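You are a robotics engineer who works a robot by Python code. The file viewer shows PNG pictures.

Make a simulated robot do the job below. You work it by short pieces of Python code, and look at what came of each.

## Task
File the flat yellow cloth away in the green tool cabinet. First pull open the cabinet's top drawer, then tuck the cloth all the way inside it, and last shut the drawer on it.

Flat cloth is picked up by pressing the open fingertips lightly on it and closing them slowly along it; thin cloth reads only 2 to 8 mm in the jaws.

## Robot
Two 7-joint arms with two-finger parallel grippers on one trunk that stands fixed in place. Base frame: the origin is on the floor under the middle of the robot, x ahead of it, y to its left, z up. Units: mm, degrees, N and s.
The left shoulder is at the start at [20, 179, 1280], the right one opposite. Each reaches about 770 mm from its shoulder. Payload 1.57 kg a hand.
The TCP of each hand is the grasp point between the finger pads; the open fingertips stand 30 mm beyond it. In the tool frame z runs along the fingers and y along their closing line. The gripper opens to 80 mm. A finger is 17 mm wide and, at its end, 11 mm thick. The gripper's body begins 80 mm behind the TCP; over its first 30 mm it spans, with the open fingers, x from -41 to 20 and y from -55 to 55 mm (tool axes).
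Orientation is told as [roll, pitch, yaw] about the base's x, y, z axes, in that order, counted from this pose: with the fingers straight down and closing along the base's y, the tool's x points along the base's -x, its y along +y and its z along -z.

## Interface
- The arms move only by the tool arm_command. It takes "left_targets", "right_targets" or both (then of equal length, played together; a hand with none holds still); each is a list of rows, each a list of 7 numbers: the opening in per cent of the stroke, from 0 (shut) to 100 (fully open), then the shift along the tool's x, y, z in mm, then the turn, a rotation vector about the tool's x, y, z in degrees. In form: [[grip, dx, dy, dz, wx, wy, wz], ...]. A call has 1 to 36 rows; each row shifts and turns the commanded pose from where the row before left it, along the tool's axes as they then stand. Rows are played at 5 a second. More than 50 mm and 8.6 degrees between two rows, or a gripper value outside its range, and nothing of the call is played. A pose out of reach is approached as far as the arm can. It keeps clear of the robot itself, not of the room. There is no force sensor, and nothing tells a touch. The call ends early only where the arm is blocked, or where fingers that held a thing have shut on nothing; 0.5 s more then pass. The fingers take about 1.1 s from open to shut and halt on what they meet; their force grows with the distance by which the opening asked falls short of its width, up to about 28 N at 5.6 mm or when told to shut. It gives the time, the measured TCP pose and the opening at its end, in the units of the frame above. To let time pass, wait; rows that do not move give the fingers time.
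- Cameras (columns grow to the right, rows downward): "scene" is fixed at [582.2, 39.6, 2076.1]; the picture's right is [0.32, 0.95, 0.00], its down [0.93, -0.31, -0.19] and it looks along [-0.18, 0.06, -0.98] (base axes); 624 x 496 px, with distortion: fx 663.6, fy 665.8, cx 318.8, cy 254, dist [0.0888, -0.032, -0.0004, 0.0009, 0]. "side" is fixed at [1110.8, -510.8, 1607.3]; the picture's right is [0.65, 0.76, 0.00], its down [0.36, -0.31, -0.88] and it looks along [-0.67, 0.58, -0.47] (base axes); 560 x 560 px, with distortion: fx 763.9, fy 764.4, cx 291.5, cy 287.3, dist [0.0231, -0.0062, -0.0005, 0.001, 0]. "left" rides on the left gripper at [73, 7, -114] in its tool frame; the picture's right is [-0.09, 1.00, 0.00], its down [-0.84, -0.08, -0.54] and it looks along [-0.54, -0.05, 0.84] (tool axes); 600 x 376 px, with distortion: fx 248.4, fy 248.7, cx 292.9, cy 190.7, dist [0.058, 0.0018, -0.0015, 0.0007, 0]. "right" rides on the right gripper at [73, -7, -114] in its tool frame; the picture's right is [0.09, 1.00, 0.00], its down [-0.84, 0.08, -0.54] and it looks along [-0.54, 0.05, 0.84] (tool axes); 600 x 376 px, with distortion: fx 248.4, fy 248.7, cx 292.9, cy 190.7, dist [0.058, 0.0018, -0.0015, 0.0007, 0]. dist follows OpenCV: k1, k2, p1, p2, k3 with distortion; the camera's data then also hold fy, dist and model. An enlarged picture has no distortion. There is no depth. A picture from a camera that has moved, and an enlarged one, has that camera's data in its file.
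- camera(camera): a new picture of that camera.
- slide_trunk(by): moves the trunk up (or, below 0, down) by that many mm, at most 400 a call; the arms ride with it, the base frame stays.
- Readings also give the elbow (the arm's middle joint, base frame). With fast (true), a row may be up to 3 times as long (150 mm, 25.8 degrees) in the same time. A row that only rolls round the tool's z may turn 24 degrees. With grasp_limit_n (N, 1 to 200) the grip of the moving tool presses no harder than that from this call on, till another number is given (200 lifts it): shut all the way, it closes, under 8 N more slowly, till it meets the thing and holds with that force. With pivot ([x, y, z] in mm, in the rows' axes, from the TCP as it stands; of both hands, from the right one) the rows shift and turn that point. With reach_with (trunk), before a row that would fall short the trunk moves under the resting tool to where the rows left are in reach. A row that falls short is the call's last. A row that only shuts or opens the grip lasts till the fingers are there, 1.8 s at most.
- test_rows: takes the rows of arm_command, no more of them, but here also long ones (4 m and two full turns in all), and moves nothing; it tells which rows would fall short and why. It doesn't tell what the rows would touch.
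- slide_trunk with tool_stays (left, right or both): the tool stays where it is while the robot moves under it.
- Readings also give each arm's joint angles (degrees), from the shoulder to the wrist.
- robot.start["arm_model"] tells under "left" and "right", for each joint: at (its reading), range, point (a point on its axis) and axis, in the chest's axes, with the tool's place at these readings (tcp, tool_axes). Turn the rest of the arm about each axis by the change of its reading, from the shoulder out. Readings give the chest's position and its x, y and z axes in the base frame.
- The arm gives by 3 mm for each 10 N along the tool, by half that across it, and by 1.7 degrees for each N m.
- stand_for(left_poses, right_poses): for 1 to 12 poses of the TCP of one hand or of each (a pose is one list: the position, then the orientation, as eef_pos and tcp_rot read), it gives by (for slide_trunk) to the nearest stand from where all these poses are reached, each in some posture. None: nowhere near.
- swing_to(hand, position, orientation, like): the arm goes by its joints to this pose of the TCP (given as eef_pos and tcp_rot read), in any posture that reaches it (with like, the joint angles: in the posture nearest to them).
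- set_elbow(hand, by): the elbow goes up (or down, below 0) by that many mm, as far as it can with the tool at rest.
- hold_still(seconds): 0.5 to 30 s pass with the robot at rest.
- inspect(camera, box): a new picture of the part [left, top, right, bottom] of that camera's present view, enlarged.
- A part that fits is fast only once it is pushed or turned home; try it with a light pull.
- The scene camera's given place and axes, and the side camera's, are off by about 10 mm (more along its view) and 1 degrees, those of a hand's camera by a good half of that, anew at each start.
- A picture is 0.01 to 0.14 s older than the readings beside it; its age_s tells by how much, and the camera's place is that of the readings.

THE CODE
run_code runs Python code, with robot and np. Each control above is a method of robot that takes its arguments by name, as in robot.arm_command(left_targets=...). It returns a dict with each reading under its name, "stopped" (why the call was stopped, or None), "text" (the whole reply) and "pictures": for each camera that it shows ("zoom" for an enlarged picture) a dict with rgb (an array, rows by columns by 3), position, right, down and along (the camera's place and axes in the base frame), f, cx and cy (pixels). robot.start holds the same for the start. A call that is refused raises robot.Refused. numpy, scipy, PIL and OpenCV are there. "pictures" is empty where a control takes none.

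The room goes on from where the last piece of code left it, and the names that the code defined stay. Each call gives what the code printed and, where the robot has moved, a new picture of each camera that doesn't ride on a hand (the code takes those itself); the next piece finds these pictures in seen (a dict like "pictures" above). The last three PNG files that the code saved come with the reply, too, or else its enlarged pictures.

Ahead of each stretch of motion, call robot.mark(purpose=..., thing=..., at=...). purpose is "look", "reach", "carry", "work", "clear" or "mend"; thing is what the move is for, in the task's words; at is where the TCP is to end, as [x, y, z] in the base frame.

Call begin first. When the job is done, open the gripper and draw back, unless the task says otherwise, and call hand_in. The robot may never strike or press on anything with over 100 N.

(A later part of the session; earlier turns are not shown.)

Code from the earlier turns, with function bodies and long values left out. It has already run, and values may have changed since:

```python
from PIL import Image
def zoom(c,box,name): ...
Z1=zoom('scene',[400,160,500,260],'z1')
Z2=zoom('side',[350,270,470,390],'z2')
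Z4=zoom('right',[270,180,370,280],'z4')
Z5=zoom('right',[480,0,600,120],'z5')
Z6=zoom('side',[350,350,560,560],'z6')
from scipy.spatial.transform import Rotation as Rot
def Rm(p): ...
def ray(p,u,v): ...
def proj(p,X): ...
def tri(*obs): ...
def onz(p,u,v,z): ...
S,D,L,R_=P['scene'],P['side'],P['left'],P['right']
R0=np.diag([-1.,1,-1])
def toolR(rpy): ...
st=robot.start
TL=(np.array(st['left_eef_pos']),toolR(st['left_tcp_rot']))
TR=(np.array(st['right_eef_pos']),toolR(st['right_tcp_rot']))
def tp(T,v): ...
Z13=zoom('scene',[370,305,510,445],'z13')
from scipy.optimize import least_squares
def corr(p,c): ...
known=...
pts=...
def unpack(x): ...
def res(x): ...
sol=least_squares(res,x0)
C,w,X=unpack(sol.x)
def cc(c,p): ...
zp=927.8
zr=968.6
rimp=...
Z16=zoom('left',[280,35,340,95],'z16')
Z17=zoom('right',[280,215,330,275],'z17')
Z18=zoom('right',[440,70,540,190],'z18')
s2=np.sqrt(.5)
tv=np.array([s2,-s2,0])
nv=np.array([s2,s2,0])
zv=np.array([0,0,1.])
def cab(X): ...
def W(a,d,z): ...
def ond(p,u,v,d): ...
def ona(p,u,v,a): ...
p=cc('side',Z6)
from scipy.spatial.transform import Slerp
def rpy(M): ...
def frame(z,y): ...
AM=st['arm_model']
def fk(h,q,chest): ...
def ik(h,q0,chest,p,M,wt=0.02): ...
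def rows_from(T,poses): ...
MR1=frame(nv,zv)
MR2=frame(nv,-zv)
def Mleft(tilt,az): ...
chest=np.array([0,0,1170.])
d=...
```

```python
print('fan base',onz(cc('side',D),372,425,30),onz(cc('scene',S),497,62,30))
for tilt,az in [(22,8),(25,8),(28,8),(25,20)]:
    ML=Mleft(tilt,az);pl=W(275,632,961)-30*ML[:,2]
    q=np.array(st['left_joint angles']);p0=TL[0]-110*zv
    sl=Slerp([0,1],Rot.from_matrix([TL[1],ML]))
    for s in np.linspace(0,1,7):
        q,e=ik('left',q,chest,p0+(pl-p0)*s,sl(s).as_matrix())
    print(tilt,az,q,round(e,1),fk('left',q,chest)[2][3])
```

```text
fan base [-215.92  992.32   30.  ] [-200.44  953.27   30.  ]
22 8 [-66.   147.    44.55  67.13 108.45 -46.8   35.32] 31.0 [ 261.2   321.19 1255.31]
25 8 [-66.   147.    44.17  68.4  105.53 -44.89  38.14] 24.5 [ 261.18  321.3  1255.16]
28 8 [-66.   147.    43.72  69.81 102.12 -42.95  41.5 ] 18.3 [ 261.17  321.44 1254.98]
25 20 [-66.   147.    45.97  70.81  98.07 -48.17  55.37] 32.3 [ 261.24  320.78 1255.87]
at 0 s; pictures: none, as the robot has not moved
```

```python
ML=Mleft(25,8);pl=W(275,632,961)-30*ML[:,2]
ppre=pl+np.array([-25,0,70.])
qL0=np.array(st['left_joint angles'])
for seed in [(90,25,-80,45,90,-60,30),(110,20,-110,45,110,-60,30),(70,20,-50,45,60,-60,30),(90,25,80,45,-90,60,30),(90,25,80,45,90,-60,30),(70,20,50,45,120,-60,30),(110,20,110,45,60,-60,30)]:
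    q,e=ik('left',np.array(seed,float),chest,ppre,ML)
    path=np.array([fk('left',qL0+(q-qL0)*s,chest)[0] for s in np.linspace(0,1,7)])
    print(seed,q,round(e,1),'elbow',fk('left',q,chest)[2][3]);
    if e<2: print(path.round(0).tolist(), ik('left',q,chest,pl,ML))
r=robot.test_rows(left_targets=rows_from(TL,[(100,ppre+110*zv,ML),(100,pl+110*zv,ML)]));print(r['text'])
```

```text
(90, 25, -80, 45, 90, -60, 30) [ 98.78  37.27 -89.55  63.78  79.45 -77.68  35.33] 0.0 elbow [ 265.96  333.02 1208.2 ]
[[382.0, 352.0, 1126.0], [353.0, 461.0, 1107.0], [346.0, 501.0, 1037.0], [387.0, 470.0, 966.0], [461.0, 394.0, 938.0], [539.0, 311.0, 969.0], [604.0, 251.0, 1058.0]] (array([ 91.3 ,  32.49, -90.79,  54.28,  77.95, -69.03,  32.13]), np.float64(0.003814455387072774))
(110, 20, -110, 45, 110, -60, 30) [ 114.08   33.89 -120.54   63.78  100.9   -63.79   35.29] 0.0 elbow [ 258.98  321.38 1261.03]
[[382.0, 352.0, 1126.0], [350.0, 458.0, 1094.0], [350.0, 479.0, 1010.0], [401.0, 421.0, 938.0], [473.0, 329.0, 919.0], [542.0, 261.0, 956.0], [604.0, 251.0, 1058.0]] (array([ 103.92,   29.43, -120.59,   54.27,  100.71,  -56.89,   32.29]), np.float64(0.0042836670382553335))
(70, 20, -50, 45, 60, -60, 30) [ 82.53  33.17 -56.33  63.79  56.85 -91.59  29.75] 0.0 elbow [ 276.52  318.82 1152.16]
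[[382.0, 352.0, 1126.0], [357.0, 464.0, 1115.0], [346.0, 516.0, 1054.0], [379.0, 503.0, 985.0], [451.0, 438.0, 950.0], [535.0, 347.0, 974.0], [604.0, 251.0, 1058.0]] (array([ 77.48,  29.19, -58.17,  54.28,  54.36, -81.19,  26.59]), np.float64(0.003672740926048844))
(90, 25, 80, 45, -90, 60, 30) [  71.4    14.07   -2.58   56.22 -164.    104.19  172.  ] 48.1 elbow [ 297.05  248.75 1106.6 ]
(90, 25, 80, 45, 90, -60, 30) [111.89 -21.08 115.89  63.81  77.12  62.55 147.43] 0.0 elbow [ 285.23   98.18 1263.3 ]
[[382.0, 352.0, 1126.0], [427.0, 413.0, 1350.0], [261.0, 590.0, 1510.0], [89.0, 784.0, 1370.0], [184.0, 813.0, 1075.0], [461.0, 599.0, 953.0], [604.0, 251.0, 1058.0]] (array([102.44, -16.92, 116.89,  54.29,  78.42,  56.43, 151.13]), np.float64(0.004088548557043485))
(70, 20, 50, 45, 120, -60, 30) [ 74.33  26.25 -35.34  63.8   39.72 -99.59  22.6 ] 0.0 elbow [ 284.69  293.33 1119.72]
[[382.0, 352.0, 1126.0], [359.0, 467.0, 1119.0], [347.0, 526.0, 1061.0], [377.0, 520.0, 990.0], [449.0, 459.0, 951.0], [535.0, 362.0, 973.0], [604.0, 251.0, 1058.0]] (array([ 70.32,  23.33, -37.09,  54.29,  37.43, -87.93,  20.04]), np.float64(0.0036783922464763584))
(110, 20, 110, 45, 60, -60, 30) [119.56 -16.07 133.36  63.82  60.38  53.67 151.49] 0.0 elbow [ 277.96  118.37 1293.99]
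[[382.0, 352.0, 1126.0], [415.0, 415.0, 1376.0], [208.0, 597.0, 1538.0], [12.0, 792.0, 1358.0], [132.0, 815.0, 1031.0], [447.0, 595.0, 923.0], [604.0, 251.0, 1058.0]] (array([108.73, -12.6 , 133.84,  54.3 ,  61.26,  48.86, 154.62]), np.float64(0.004203894371386393))
left hand would fall short: row 2 (row 2: joint 1, 2 at its end (1 is at the shoulder); short by 67.0 mm and 0.0 degrees; another posture of the arm reaches the last pose; with reach_with the robot looks for a place from which the rows are in reach)
at 0 s; pictures: scene, side
```

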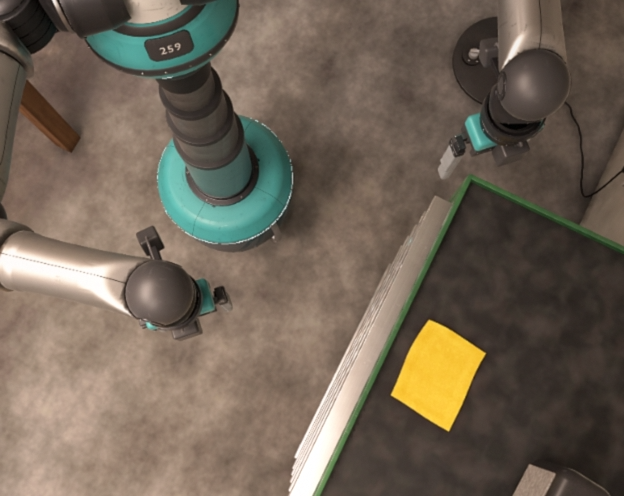

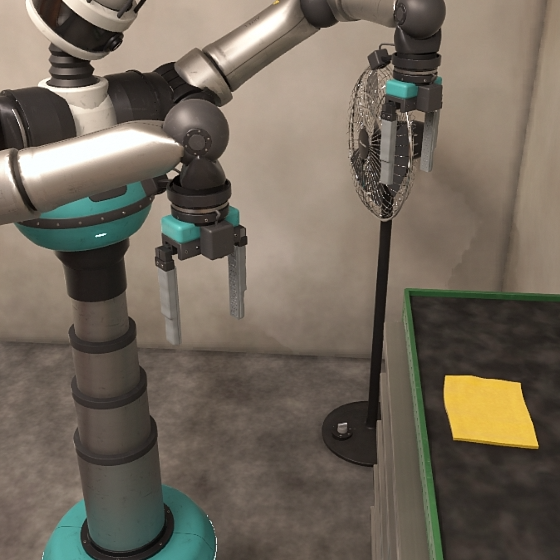

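```python
def pose(r,h): return (np.array(r[h+'_eef_pos'],float),toolR(r[h+'_tcp_rot']))
def ease(n,a=0.3):
    t=np.linspace(0,1,2001);v=np.minimum(1,np.minimum(t,1-t)/a);v=np.sin(v*np.pi/2)
    s=np.cumsum(v);s/=s[-1];return np.interp(np.arange(1,n+1)/n,t,s)
def bez(ps,s):
    ps=[np.array(p,float) for p in ps]
    while len(ps)>1: ps=[a*(1-s)+b*s for a,b in zip(ps,ps[1:])]
    return ps[0]
def path(T,ctrl,M1,n,g0,g1,a=0.3):
    sl=Slerp([0,1],Rot.from_matrix([T[1],M1]))
    return [(g0+(g1-g0)*min(s,1),bez([T[0]]+list(ctrl),s),sl(min(s,1)).as_matrix()) for s in ease(n,a)]
def show(r):
    print('t',r['clock'],'stopped',r['stopped'],'chest',r['chest position'])
    for h in('left','right'): print(h,'cab',cab(r[h+'_eef_pos']),r[h+'_eef_pos'],r[h+'_tcp_rot'],'grip',r[h+'_grip_width'],r[h+'_joint angles'],r[h+'_elbow'])
def cam(c,name=None,k=2):
    p=robot.camera(camera=c)['pictures'][c];h,w_=p['rgb'].shape[:2]
    Image.fromarray(p['rgb']).resize((w_*k,h*k),Image.LANCZOS).save((name or c)+'.png');return p
robot.mark(purpose='reach',thing="the cabinet's top drawer pull",at=[float(v) for v in W(281,498,915)])
r=robot.slide_trunk(by=-110);show(r)
T=pose(r,'right')
rows=rows_from(T,path(T,[W(300,330,925),W(281,440,915)],MR1,16,100,75,0.25))
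t=robot.test_rows(right_targets=rows);print(t['text'])
if 'short' not in t['text']:
    r=robot.arm_command(right_targets=rows);show(r)
    PR=cam('right')
```

```text
t 1.9 stopped None chest [0.1, 0.3, 1170.5]
left cab [  20.36  519.02 1127.4 ] [381.4, 352.6, 1127.4] [0.0, -0.1, 0.0] grip 79.9 [-25.3, 124.9, 30.7, 90.6, 121.0, -90.2, 17.6] [116.3, 408.4, 1320.8]
right cab [ 377.03  265.87 1057.5 ] [454.6, -78.6, 1057.5] [0.0, -0.1, 0.0] grip 80.2 [94.1, 26.1, -77.2, 83.0, -88.1, 104.9, -122.4] [293.2, -283.8, 1198.9]
every row is in reach
t 5.5 stopped None chest [-0.9, -0.5, 1170.3]
left cab [  21.78  518.87 1126.9 ] [382.3, 351.5, 1126.9] [0.0, 0.0, 0.1] grip 79.9 [-25.4, 124.8, 30.7, 90.7, 121.0, -90.2, 17.6] [118.3, 411.7, 1317.4]
right cab [281.64 441.31 915.5 ] [511.2, 112.9, 915.5] [89.9, 0.0, -45.0] grip 61.0 [25.6, 11.7, -47.6, 85.4, -155.6, 5.0, -88.0] [162.7, -217.5, 917.8]
at 6 s; pictures: scene, side, right.png
```

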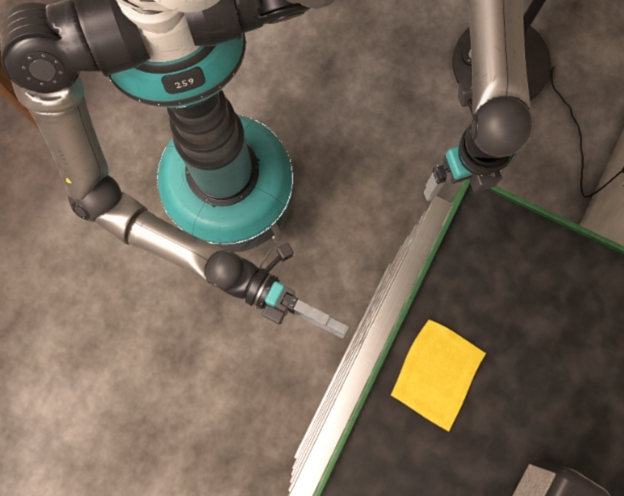

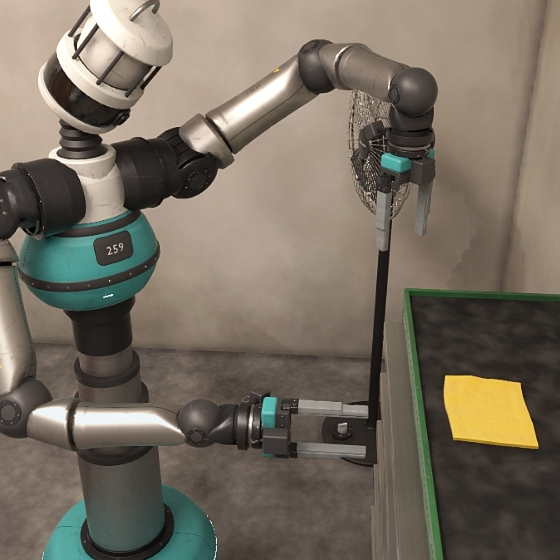

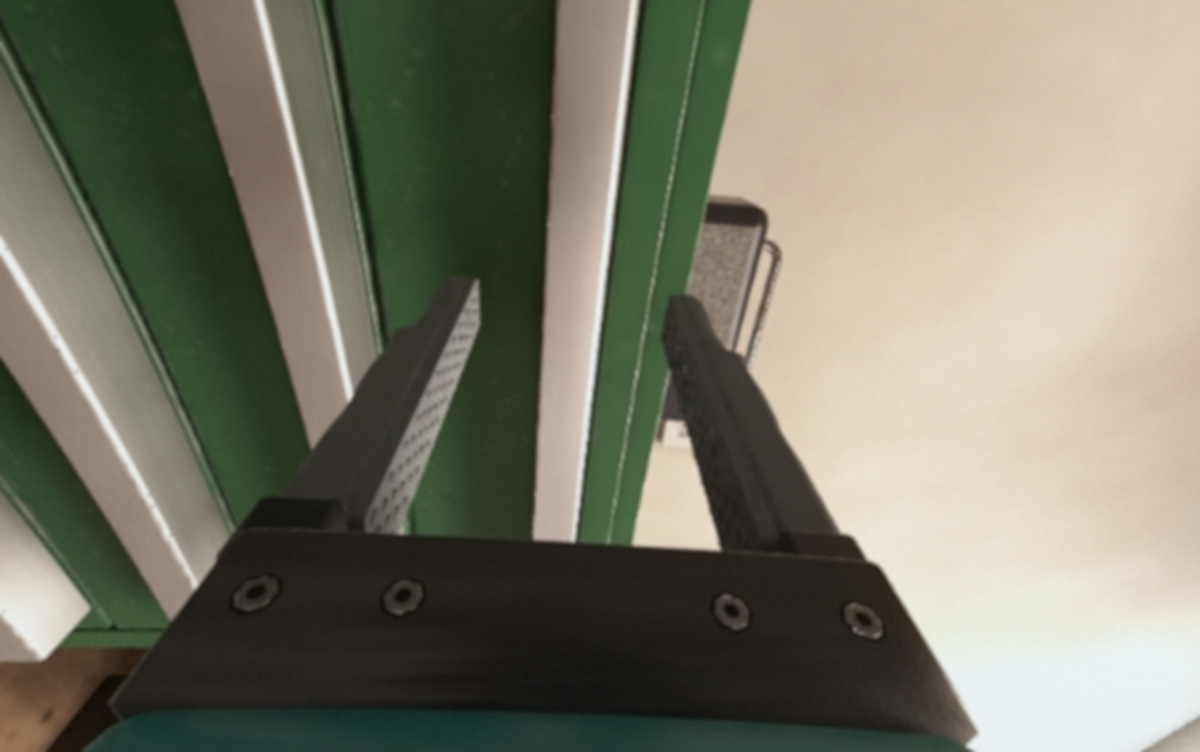

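```python
p=cc('right',PR)
for uv in [(558,0),(543,300),(533,530),(640,0),(604,300),(578,530)]: print(uv,ond(p,uv[0]/2,uv[1]/2,503))
for uv in [(266,0),(351,390),(180,0),(303,420)]: print('pull2',uv,ond(p,uv[0]/2,uv[1]/2,503))
for uv in [(751,0),(634,540)]: print('rim',uv,ond(p,uv[0]/2,uv[1]/2,537))
Za=zoom('scene',[290,280,410,376],'za');Zb=zoom('side',[320,380,440,480],'zb')
T=pose(r,'right')
for c,Z in(('scene',Za),('side',Zb)):
    print([(x,y,proj(cc(c,Z),tp(T,[x,y,30]))[0]) for x in(-8,8) for y in (30.5,-30.5)])
```

```text
(558, 0) [202.04 503.   905.26]
(543, 300) [294.48 503.   904.23]
(533, 530) [430.61 503.   904.13]
(640, 0) [200.06 503.   928.73]
(604, 300) [292.48 503.   928.42]
(578, 530) [428.82 503.   928.63]
pull2 (266, 0) [210.92 503.   823.4 ]
pull2 (351, 390) [344.51 503.   822.07]
pull2 (180, 0) [213.95 503.   800.29]
pull2 (303, 420) [362.96 503.   798.23]
rim (751, 0) [195.2  537.   969.34]
rim (634, 540) [475.88 537.   969.16]
za (497, 624, 3) {'position': array([ 582.2,   39.6, 2076.1]), 'right': array([0.32, 0.95, 0.  ]), 'down': array([ 0.93, -0.31, -0.19]), 'along': array([-0.18,  0.06, -0.98]), 'f': 3454.5, 'cx': 150.1, 'cy': -134.6, 'age_s': 0.025}
zb (560, 560, 3) {'position': array([1110.8, -510.8, 1607.3]), 'right': array([0.65, 0.76, 0.  ]), 'down': array([ 0.36, -0.31, -0.88]), 'along': array([-0.67,  0.58, -0.47]), 'f': 3571.2, 'cx': -133.0, 'cy': -385.9, 'age_s': 0.038}
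[(-8, 30.5, array([292.67, 285.41])), (-8, -30.5, array([282.91, 297.26])), (8, 30.5, array([314.29, 241.78])), (8, -30.5, array([303.46, 255.79]))]
[(-8, 30.5, array([227.84, 226.13])), (-8, -30.5, array([216.43, 384.53])), (8, 30.5, array([227.09, 193.2 ])), (8, -30.5, array([215.85, 350.46]))]
at 6 s; pictures: za.png, zb.png
```

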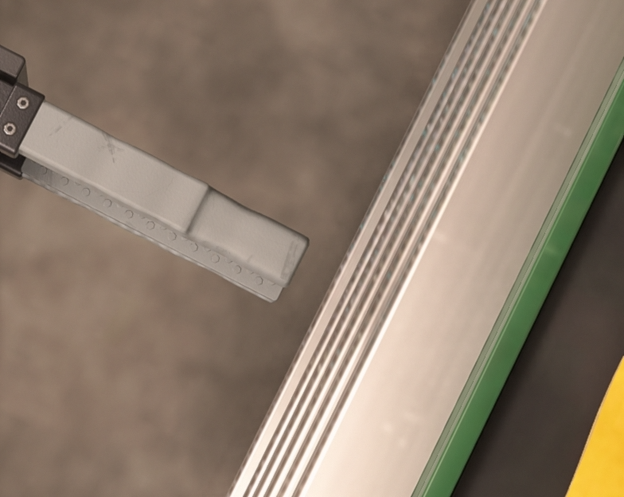

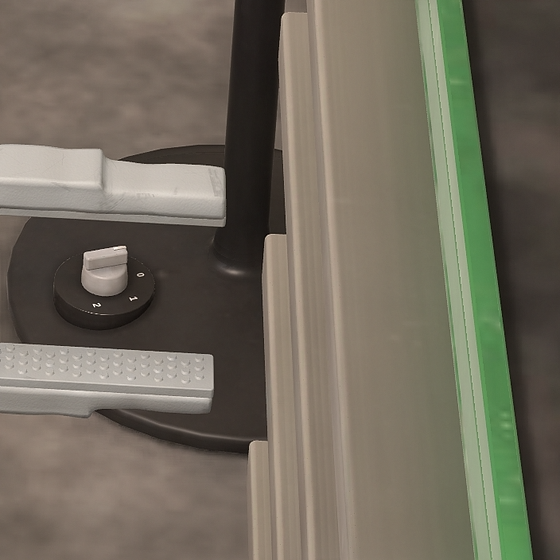

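```python
T=(W(281,440,915),MR1)
ps=path(T,[W(281,498,916)],MR1,5,75,60,0.4)
rows=rows_from(T,ps)+[[0,0,0,0,0,0,0]]
r=robot.arm_command(right_targets=rows);show(r)
PR=cam('right')
```

```text
t 7.6 stopped None chest [-0.8, -0.6, 1170.3]
left cab [  21.99  518.8  1126.9 ] [382.4, 351.3, 1126.9] [0.0, 0.0, 0.1] grip 79.9 [-25.4, 124.8, 30.7, 90.7, 121.1, -90.2, 17.6] [118.3, 411.7, 1317.4]
right cab [283.48 498.3  916.5 ] [552.8, 151.9, 916.5] [90.0, 0.0, -45.0] grip 23.7 [35.4, 3.7, -51.9, 68.2, -153.5, -0.5, -87.3] [201.3, -175.6, 942.0]
at 8 s; pictures: scene, side, right.png
```

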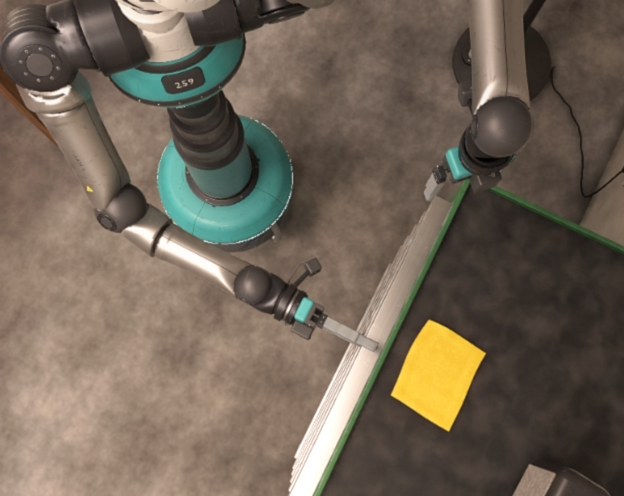

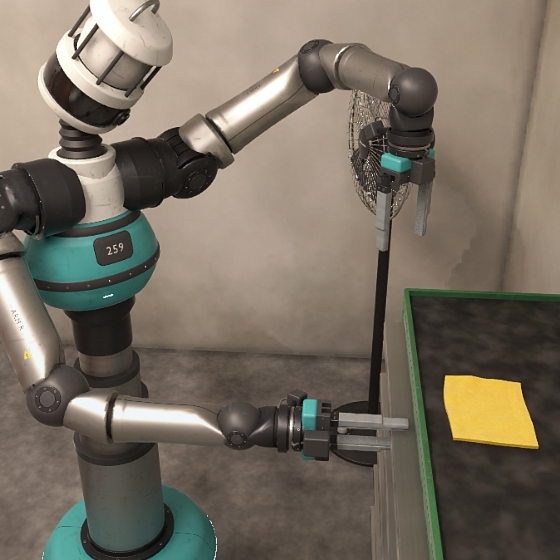

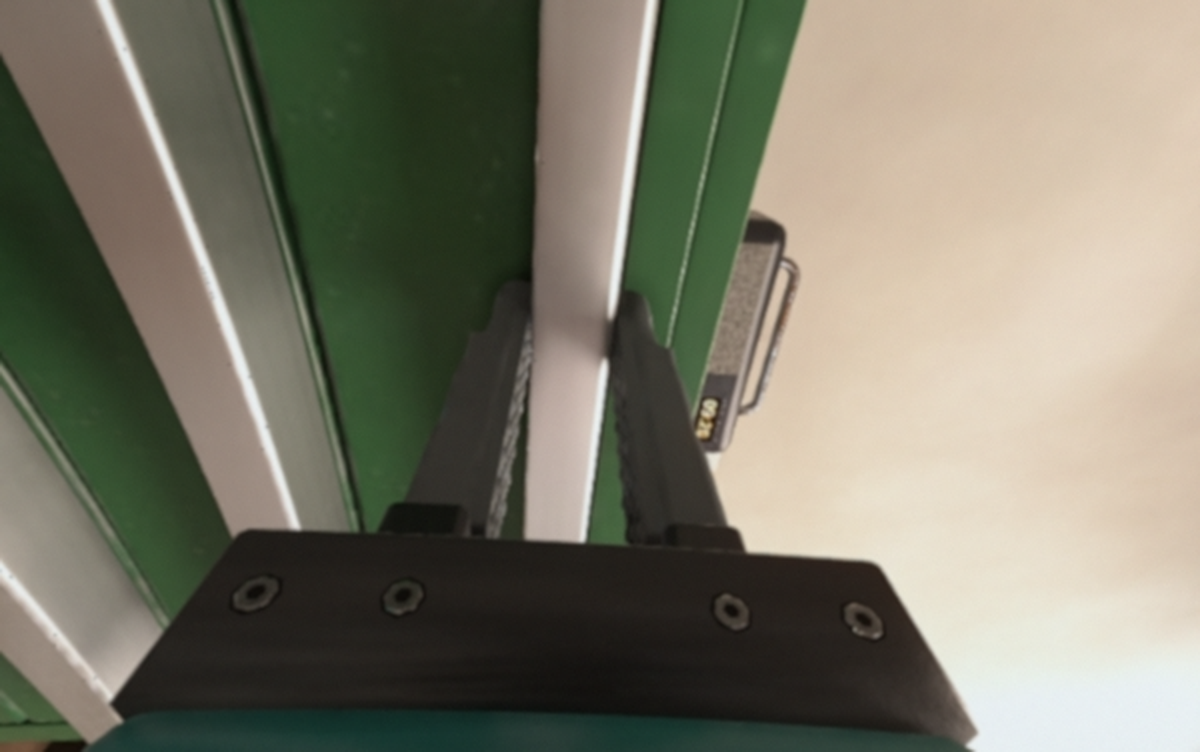

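```python
s=np.r_[0,ease(20,0.4)]*220
rows=[[0,0,0,-float(d),0,0,0] for d in np.diff(s)]
t=robot.test_rows(right_targets=rows);print(t['text'])
if 'short' not in t['text']:
    robot.mark(purpose='work',thing="the cabinet's top drawer",at=[float(v) for v in W(283,278,916)])
    r=robot.arm_command(right_targets=rows);show(r)
    PR=cam('right');PL=cam('left')
```

```text
every row is in reach
t 11.9 stopped None chest [-0.2, 0.2, 1169.4]
left cab [  21.07  519.16 1126.7 ] [382.0, 352.2, 1126.7] [0.0, 0.0, 0.1] grip 79.9 [-25.4, 124.8, 30.7, 90.7, 121.0, -90.2, 17.6] [118.3, 411.7, 1317.4]
right cab [282.7  279.59 915.7 ] [397.6, -2.2, 915.7] [90.1, 0.0, -45.2] grip 23.7 [0.5, 34.1, -36.7, 116.4, -141.0, 4.2, -101.8] [45.1, -331.2, 921.2]
at 12 s; pictures: scene, side, right.png, left.png
```

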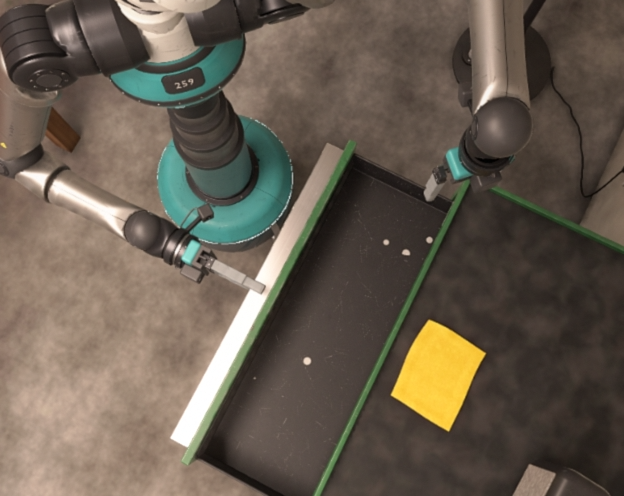

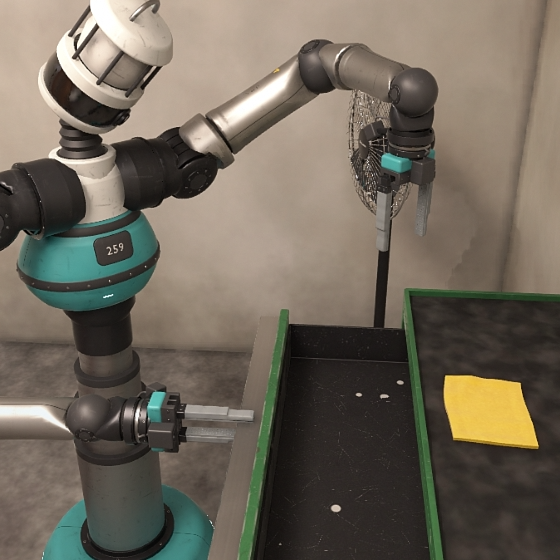

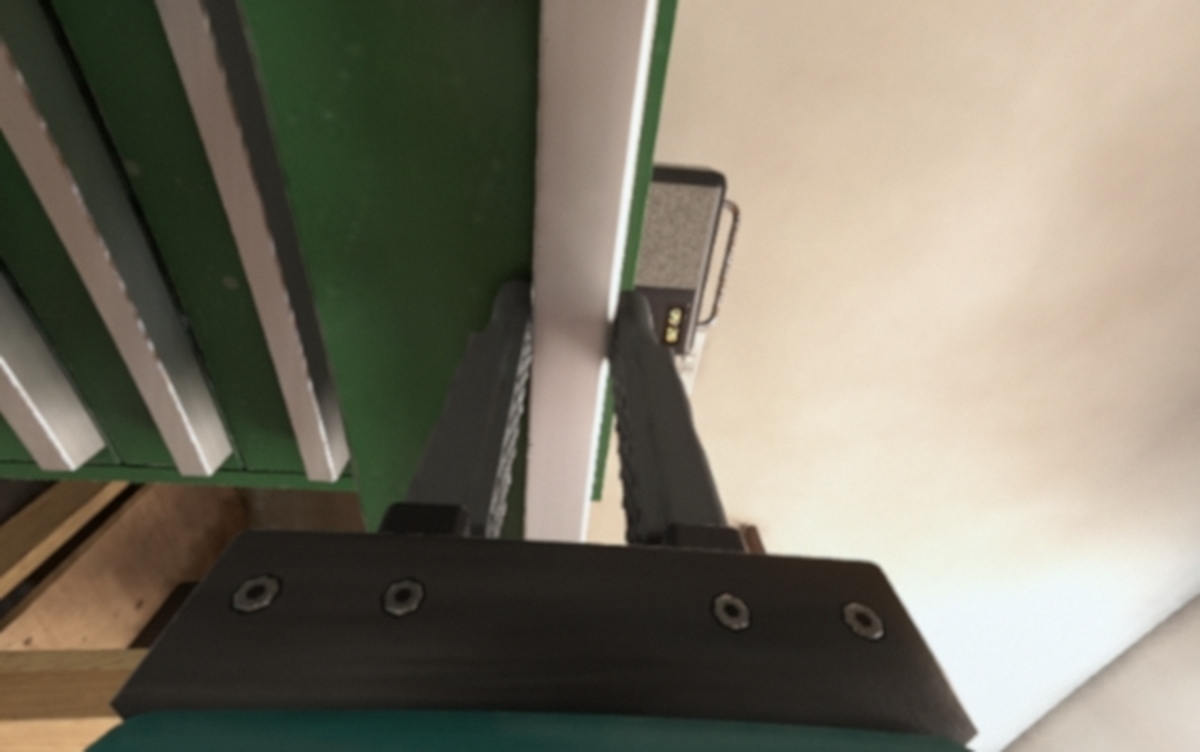

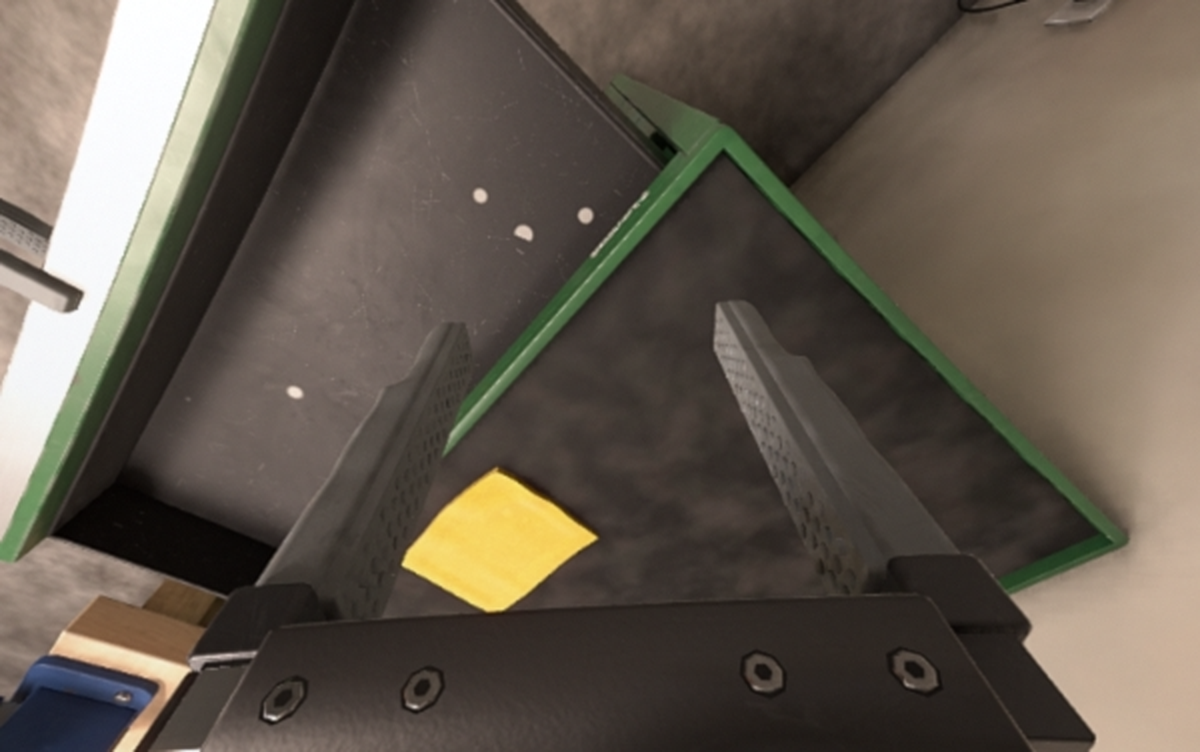

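```python
S2,D2=seen['scene'],seen['side']
for a,b,c_ in [((307,361),(336,508),(295,393)),((386,242.5),(358.5,394.5),(480,196)),((429.5,240),(400,382),(586,215))]:
    Xs,e=tri((cc('scene',S2),*a),(cc('side',D2),*b),(cc('left',PL),c_[0]/2-.25,c_[1]/2-.25));print(cab(Xs),e)
Xs,e=tri((cc('scene',S2),528,464),(cc('left',L),304,286));print('radio foot',cab(Xs),e)
print('radio top',ond(cc('right',PR),363,90,cab(Xs)[1]),ond(cc('right',PR),369,104,cab(Xs)[1]+30))
print('front inner',cab(onz(cc('scene',S2),355,142,932)),cab(onz(cc('scene',S2),189,464,932)))
Za=zoom('side',[260,370,440,550],'za');Zb=zoom('scene',[480,396,624,496],'zb')
```

```text
[354.91 429.04 837.69] [1.05 1.89 2.43]
[ 86.91 462.33 837.09] [1.4  0.84 1.72]
[ 44.71 534.32 837.17] [1.58 1.1  2.07]
radio foot [341.55 819.11 970.53] [0.83 0.83]
radio top [ 335.11  819.11 1108.39] [ 373.89  849.11 1142.23]
front inner [-31.37 330.75 932.  ] [593.19 333.07 932.  ]
za (560, 560, 3) {'position': array([1110.8, -510.8, 1607.3]), 'right': array([0.65, 0.76, 0.  ]), 'down': array([ 0.36, -0.31, -0.88]), 'along': array([-0.67,  0.58, -0.47]), 'f': 2380.2, 'cx': 98.1, 'cy': -256.9, 'age_s': 0.02}
zb (497, 624, 3) {'position': array([ 582.2,   39.6, 2076.1]), 'right': array([0.32, 0.95, 0.  ]), 'down': array([ 0.93, -0.31, -0.19]), 'along': array([-0.18,  0.06, -0.98]), 'f': 2952.5, 'cx': -705.8, 'cy': -588.9, 'age_s': 0.041}
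at 12 s; pictures: za.png, zb.png
```

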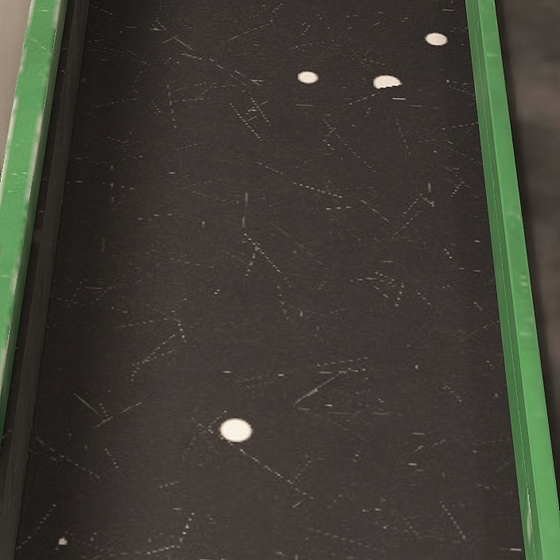

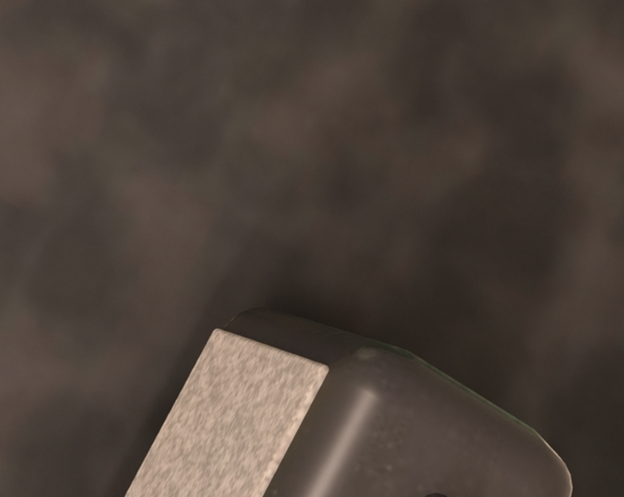

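```python
ML=Mleft(24,6)
ctr=np.mean([X[n] for n in 'ABCD'],axis=0);print(ctr)
def tcp_for(contact,M): return contact-30*M[:,2]-8*M[:,0]
pg=tcp_for(np.array([ctr[0]-4,ctr[1],962.5]),ML)
ppre=pg-100*ML[:,2]
q,e=ik('left',np.array([100,35,-95,63,85,-75,35.]),chest,ppre,ML);print(pg,ppre,q,e)
q2,e=ik('left',q,chest,pg,ML);print(q2,e)
q3,e=ik('left',q2,chest,W(250,435,1080),Mleft(0,6));print(q3,e)
q4,e=ik('left',q3,chest,W(250,435,875),Mleft(0,6));print(q4,e,fk('left',q4,chest)[2][3])
robot.mark(purpose='reach',thing='the flat yellow cloth',at=[float(v) for v in pg])
try:
    r=robot.swing_to(hand='left',position=[float(v) for v in ppre],orientation=[float(v) for v in rpy(ML)],like=[float(v) for v in q]);show(r);print(r['text'])
    PL=cam('left')
except robot.Refused as ex: print('refused',ex)
```

```text
[646.86 251.84 965.31]
[637.99 251.33 993.16] [ 597.54  247.08 1084.51] [104.36  36.75 -94.27  62.93  85.45 -78.76  32.65] 0.0007311755928125665
[ 93.58  28.99 -95.14  46.5   84.58 -67.77  25.36] 0.00872390734909485
[106.98  29.46 -94.28  73.79 103.08 -98.05  50.7 ] 0.00785007764109525
[  86.93   30.14 -102.21   76.7    90.57  -76.01   52.77] 0.0046192247452450175 [ 285.04  301.52 1149.8 ]
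t 16.7 stopped None chest [0.1, -0.1, 1170.3]
left cab [ 248.69  598.14 1084.7 ] [598.8, 247.1, 1084.7] [0.0, -23.7, 6.0] grip 79.9 [102.5, 36.5, -90.4, 62.1, 83.2, -80.7, 31.9] [263.7, 327.8, 1226.5]
right cab [280.79 277.54 915.3 ] [394.8, -2.3, 915.3] [90.1, 0.0, -45.2] grip 23.7 [0.3, 34.2, -36.4, 116.8, -141.4, 4.4, -101.4] [42.2, -329.3, 919.1]
clock: 16.7
left_eef_pos: [598.8, 247.1, 1084.7]
left_tcp_rot: [0.0, -23.7, 6.0]
left_grip_width: 79.9
left_joint angles: [102.5, 36.5, -90.4, 62.1, 83.2, -80.7, 31.9]
left_elbow: [263.7, 327.8, 1226.5]
right_eef_pos: [394.8, -2.3, 915.3]
right_tcp_rot: [90.1, 0.0, -45.2]
right_grip_width: 23.7
right_joint angles: [0.3, 34.2, -36.4, 116.8, -141.4, 4.4, -101.4]
right_elbow: [42.2, -329.3, 919.1]
trunk travel left (down, up): [-224.0, 346.0]
chest position: [0.1, -0.1, 1170.3]
chest axes: [[1.0, 0.0, -0.0003], [0.0, 1.0, 0.0001], [0.0003, -0.0001, 1.0]]
at 17 s; pictures: scene, side, left.png
```

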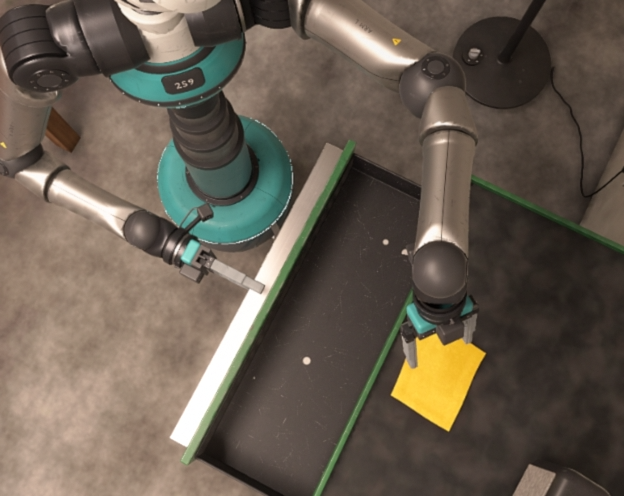

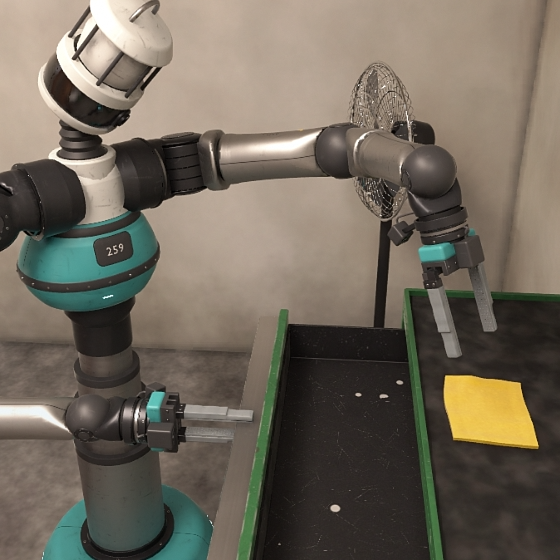

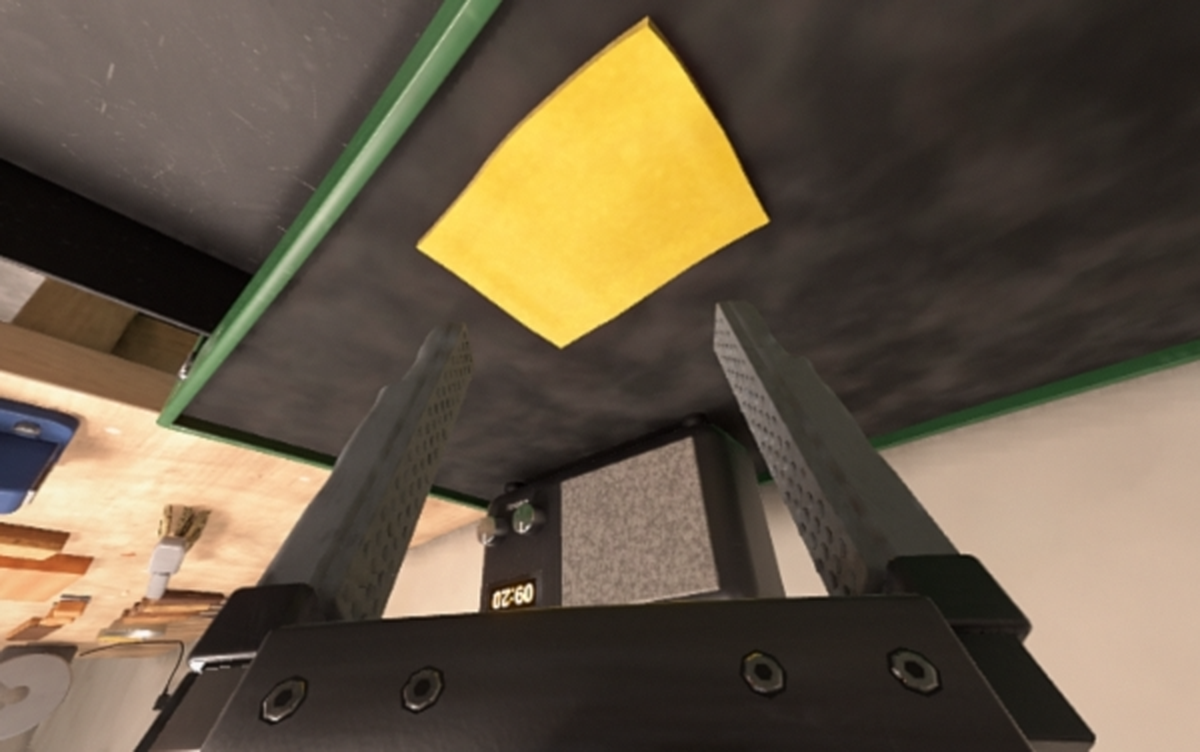

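```python
TL2=pose(r,'left')
Zc=zoom('left',[195,0,400,185],'zc');Zd=zoom('side',[415,300,555,455],'zd');Ze=zoom('scene',[375,315,505,440],'ze')
for c,Z in(('left',Zc),('side',Zd),('scene',Ze)):
    print(c,[proj(cc(c,Z),X[n])[0] for n in 'ABCD'])
    print([(x,y,proj(cc(c,Z),tp(TL2,[x,y,30]))[0]) for x in(-8,8) for y in (40,-40)])
```

```text
zc (377, 600, 3) {'position': array([ 486.2,  241.9, 1160.7]), 'right': array([-0.02,  1.  ,  0.04]), 'down': array([ 0.55, -0.02,  0.83]), 'along': array([ 0.83,  0.04, -0.55]), 'f': 524.5, 'cx': 290.6, 'cy': 388.2, 'age_s': 0.031}
zd (560, 560, 3) {'position': array([1110.8, -510.8, 1607.3]), 'right': array([0.65, 0.76, 0.  ]), 'down': array([ 0.36, -0.31, -0.88]), 'along': array([-0.67,  0.58, -0.47]), 'f': 2766.9, 'cx': -418.7, 'cy': -46.1, 'age_s': 0.031}
ze (497, 624, 3) {'position': array([ 582.2,   39.6, 2076.1]), 'right': array([0.32, 0.95, 0.  ]), 'down': array([ 0.93, -0.31, -0.19]), 'along': array([-0.18,  0.06, -0.98]), 'f': 2665.1, 'cx': -170.8, 'cy': -242.6, 'age_s': 0.018}
left [array([353.62,  21.36]), array([484.29, 223.02]), array([266.99, 353.73]), array([116.5 , 251.13])]
[(-8, 40, array([430. , 356.3])), (-8, -40, array([179.91, 374.7 ])), (8, 40, array([432.95, 309.62])), (8, -40, array([169.44, 330.18]))]
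side [array([137.39, 275.57]), array([407.34, 300.04]), array([471.06, 527.08]), array([168.58, 497.42])]
[(-8, 40, array([314.3 , 113.98])), (-8, -40, array([200.85, 197.39])), (8, 40, array([278.42, 114.31])), (8, -40, array([164.47, 196.76]))]
scene [array([269.51,  20.68]), array([493.61, 152.68]), array([346.5 , 457.54]), array([119.73, 320.52])]
[(-8, 40, array([416.15, 119.25])), (-8, -40, array([227.96, 206.13])), (8, 40, array([395.36,  85.2 ])), (8, -40, array([208.64, 171.09]))]
at 17 s; pictures: zc.png, zd.png, ze.png
```

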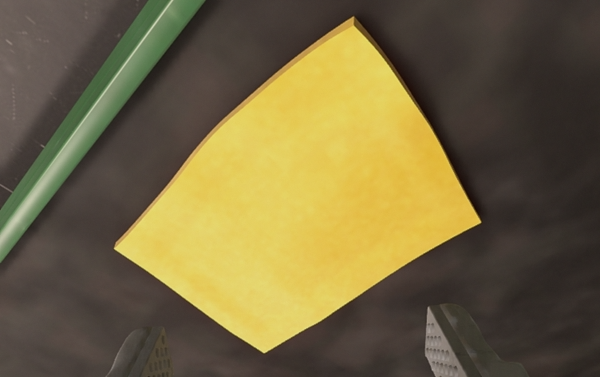

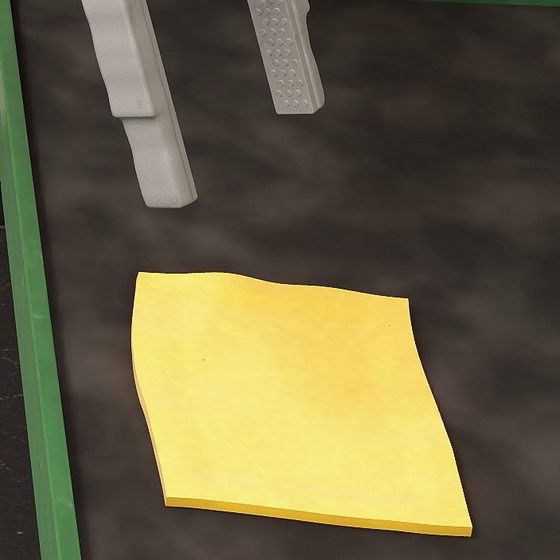

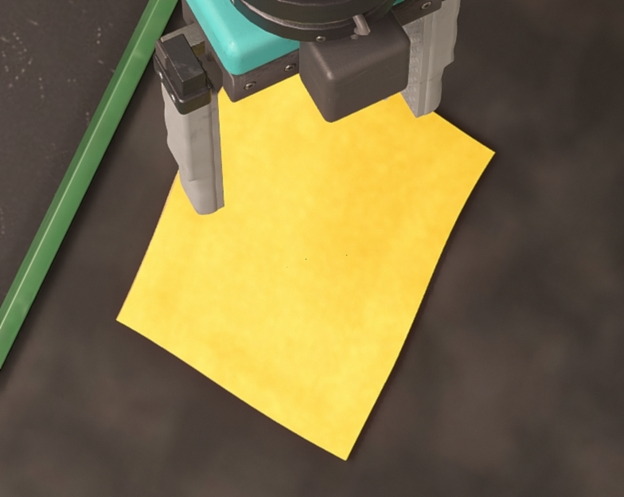

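```python
known+=[('side',Zd,TL2,(-1,40),(313,113),2),('side',Zd,TL2,(1,40),(278,113),2),('side',Zd,TL2,(-1,-40),(198,199),2),
('scene',Ze,TL2,(-1,40),(415,117),2),('scene',Ze,TL2,(-1,-40),(224,207),2)]
for n,uv in zip('ABCD',[(353.5,24.5),(481.5,222.5),(264,352.5),(114,248.5)]): pts[n].append(('left',Zc,*uv))
sol=least_squares(res,sol.x);C,w,X=unpack(sol.x)
print(sol.cost,w,C);print(X)
```

```text
44.81479090990402 7.785237268881214 {'scene': array([ 0.16, -0.64,  0.62,  9.15,  5.19, -9.45]), 'side': array([ 0.24, -0.14,  0.44, -2.64, -5.96, -5.85]), 'left': array([-0.22,  0.06,  0.29, -2.92, -2.66, -2.19]), 'right': array([ 0.36, -0.31, -0.72,  3.73,  6.35, -2.98])}
{'rim': array([350.92, 421.16, 968.08]), 'pf': array([351.25, 363.19, 927.01]), 'pb': array([374.18, 385.93, 927.4 ]), 'A': array([558.75, 267.37, 965.34]), 'B': array([639.43, 337.38, 964.91]), 'C': array([735.74, 236.05, 964.97]), 'D': array([654.79, 166.23, 964.82])}
at 17 s; pictures: none, as the robot has not moved
```

```python
pg=tcp_for(np.array([ctr[0]-3,ctr[1],962.3]),ML)
rows=rows_from(TL2,path(TL2,[pg+np.array([-8,0,35]),pg],ML,10,100,88,0.5))
t=robot.test_rows(left_targets=rows);print(t['text'])
if 'short' not in t['text']:
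    r=robot.arm_command(left_targets=rows);show(r)
    T=pose(r,'left');print(pg,tp(T,[8,35,30]),tp(T,[8,-35,30]))
    Zc=zoom('left',[170,80,420,240],'zc');Zd=zoom('side',[425,335,555,465],'zd')
```

```text
every row is in reach
t 19.1 stopped None chest [-0.2, -0.2, 1170.3]
left cab [274.15 628.55 994.  ] [638.3, 250.6, 994.0] [0.0, -24.5, 5.9] grip 71.1 [91.6, 29.6, -89.7, 47.5, 80.0, -69.4, 25.5] [287.1, 297.1, 1176.4]
right cab [280.72 277.47 915.3 ] [394.7, -2.3, 915.3] [90.1, 0.0, -45.2] grip 23.7 [0.3, 34.1, -36.4, 116.7, -141.4, 4.4, -101.4] [42.2, -329.3, 919.1]
[638.99 251.33 992.96] [639.84 285.95 963.38] [647.03 216.32 963.38]
zc (377, 600, 3) {'position': array([ 523.7,  246.1, 1068.8]), 'right': array([-0.02,  1.  ,  0.04]), 'down': array([ 0.54, -0.02,  0.84]), 'along': array([ 0.84,  0.03, -0.54]), 'f': 591.0, 'cx': 295.4, 'cy': 259.4, 'age_s': 0.034}
zd (560, 560, 3) {'position': array([1110.8, -510.8, 1607.3]), 'right': array([0.65, 0.76, 0.  ]), 'down': array([ 0.36, -0.31, -0.88]), 'along': array([-0.67,  0.58, -0.47]), 'f': 3299.5, 'cx': -574.6, 'cy': -205.6, 'age_s': 0.034}
at 19 s; pictures: scene, side, zc.png, zd.png
```

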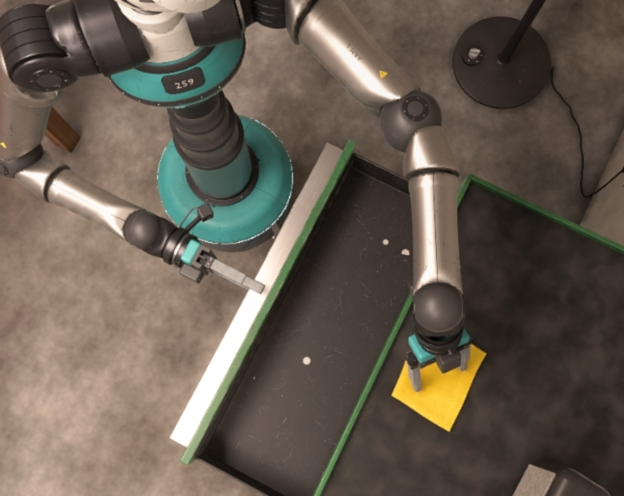

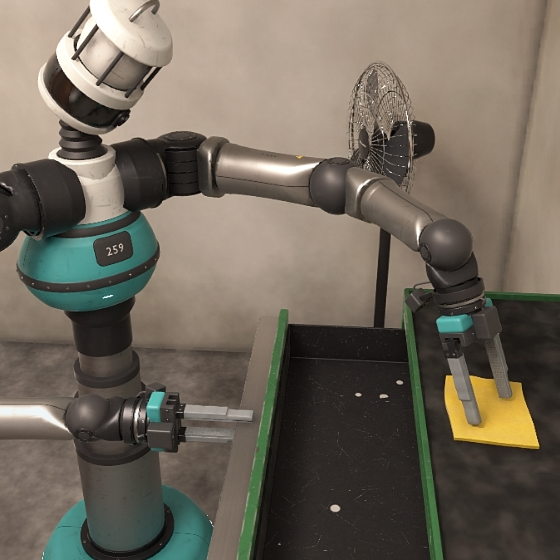

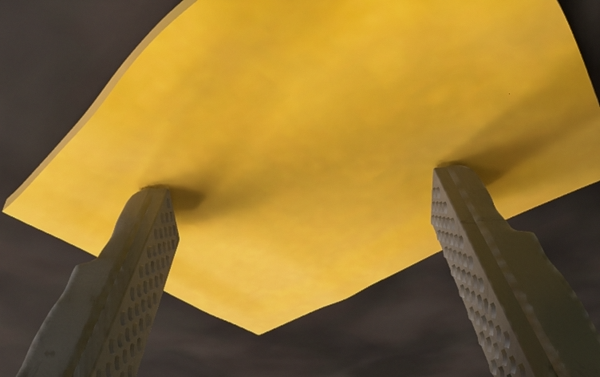

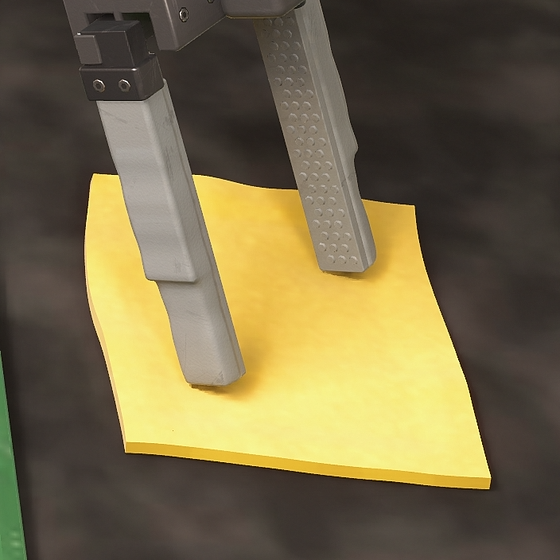

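```python
dz=ML.T@np.array([0,0,-0.8])
gs=np.linspace(88,0,13)[1:]
rows=[[float(g),0,0,0,0,0,0] for g in gs]+[[0,0,0,0,0,0,0]]
rows[0][1:4]=[float(v) for v in dz]
r=robot.arm_command(left_targets=rows);show(r)
Zc=zoom('left',[150,40,440,240],'zc');Zd=zoom('side',[425,335,555,465],'zd')
```

```text
t 25.9 stopped None chest [-0.2, -0.3, 1170.3]
left cab [273.86 627.7  994.  ] [637.5, 250.2, 994.0] [0.0, -24.6, 5.6] grip 4.8 [91.4, 29.5, -89.3, 47.6, 79.5, -69.4, 25.6] [285.8, 301.7, 1176.1]
right cab [280.72 277.33 915.3 ] [394.6, -2.4, 915.3] [90.1, 0.0, -45.2] grip 23.7 [0.3, 34.2, -36.4, 116.8, -141.4, 4.4, -101.4] [42.2, -329.3, 919.1]
zc (377, 600, 3) {'position': array([ 524. ,  244.7, 1069.1]), 'right': array([-0.02,  1.  ,  0.04]), 'down': array([ 0.54, -0.03,  0.84]), 'along': array([ 0.84,  0.04, -0.54]), 'f': 476.6, 'cx': 296.5, 'cy': 282.1, 'age_s': 0.049}
zd (560, 560, 3) {'position': array([1110.8, -510.8, 1607.3]), 'right': array([0.65, 0.76, 0.  ]), 'down': array([ 0.36, -0.31, -0.88]), 'along': array([-0.67,  0.58, -0.47]), 'f': 3299.5, 'cx': -574.6, 'cy': -205.6, 'age_s': 0.016}
at 26 s; pictures: scene, side, zc.png, zd.png
```

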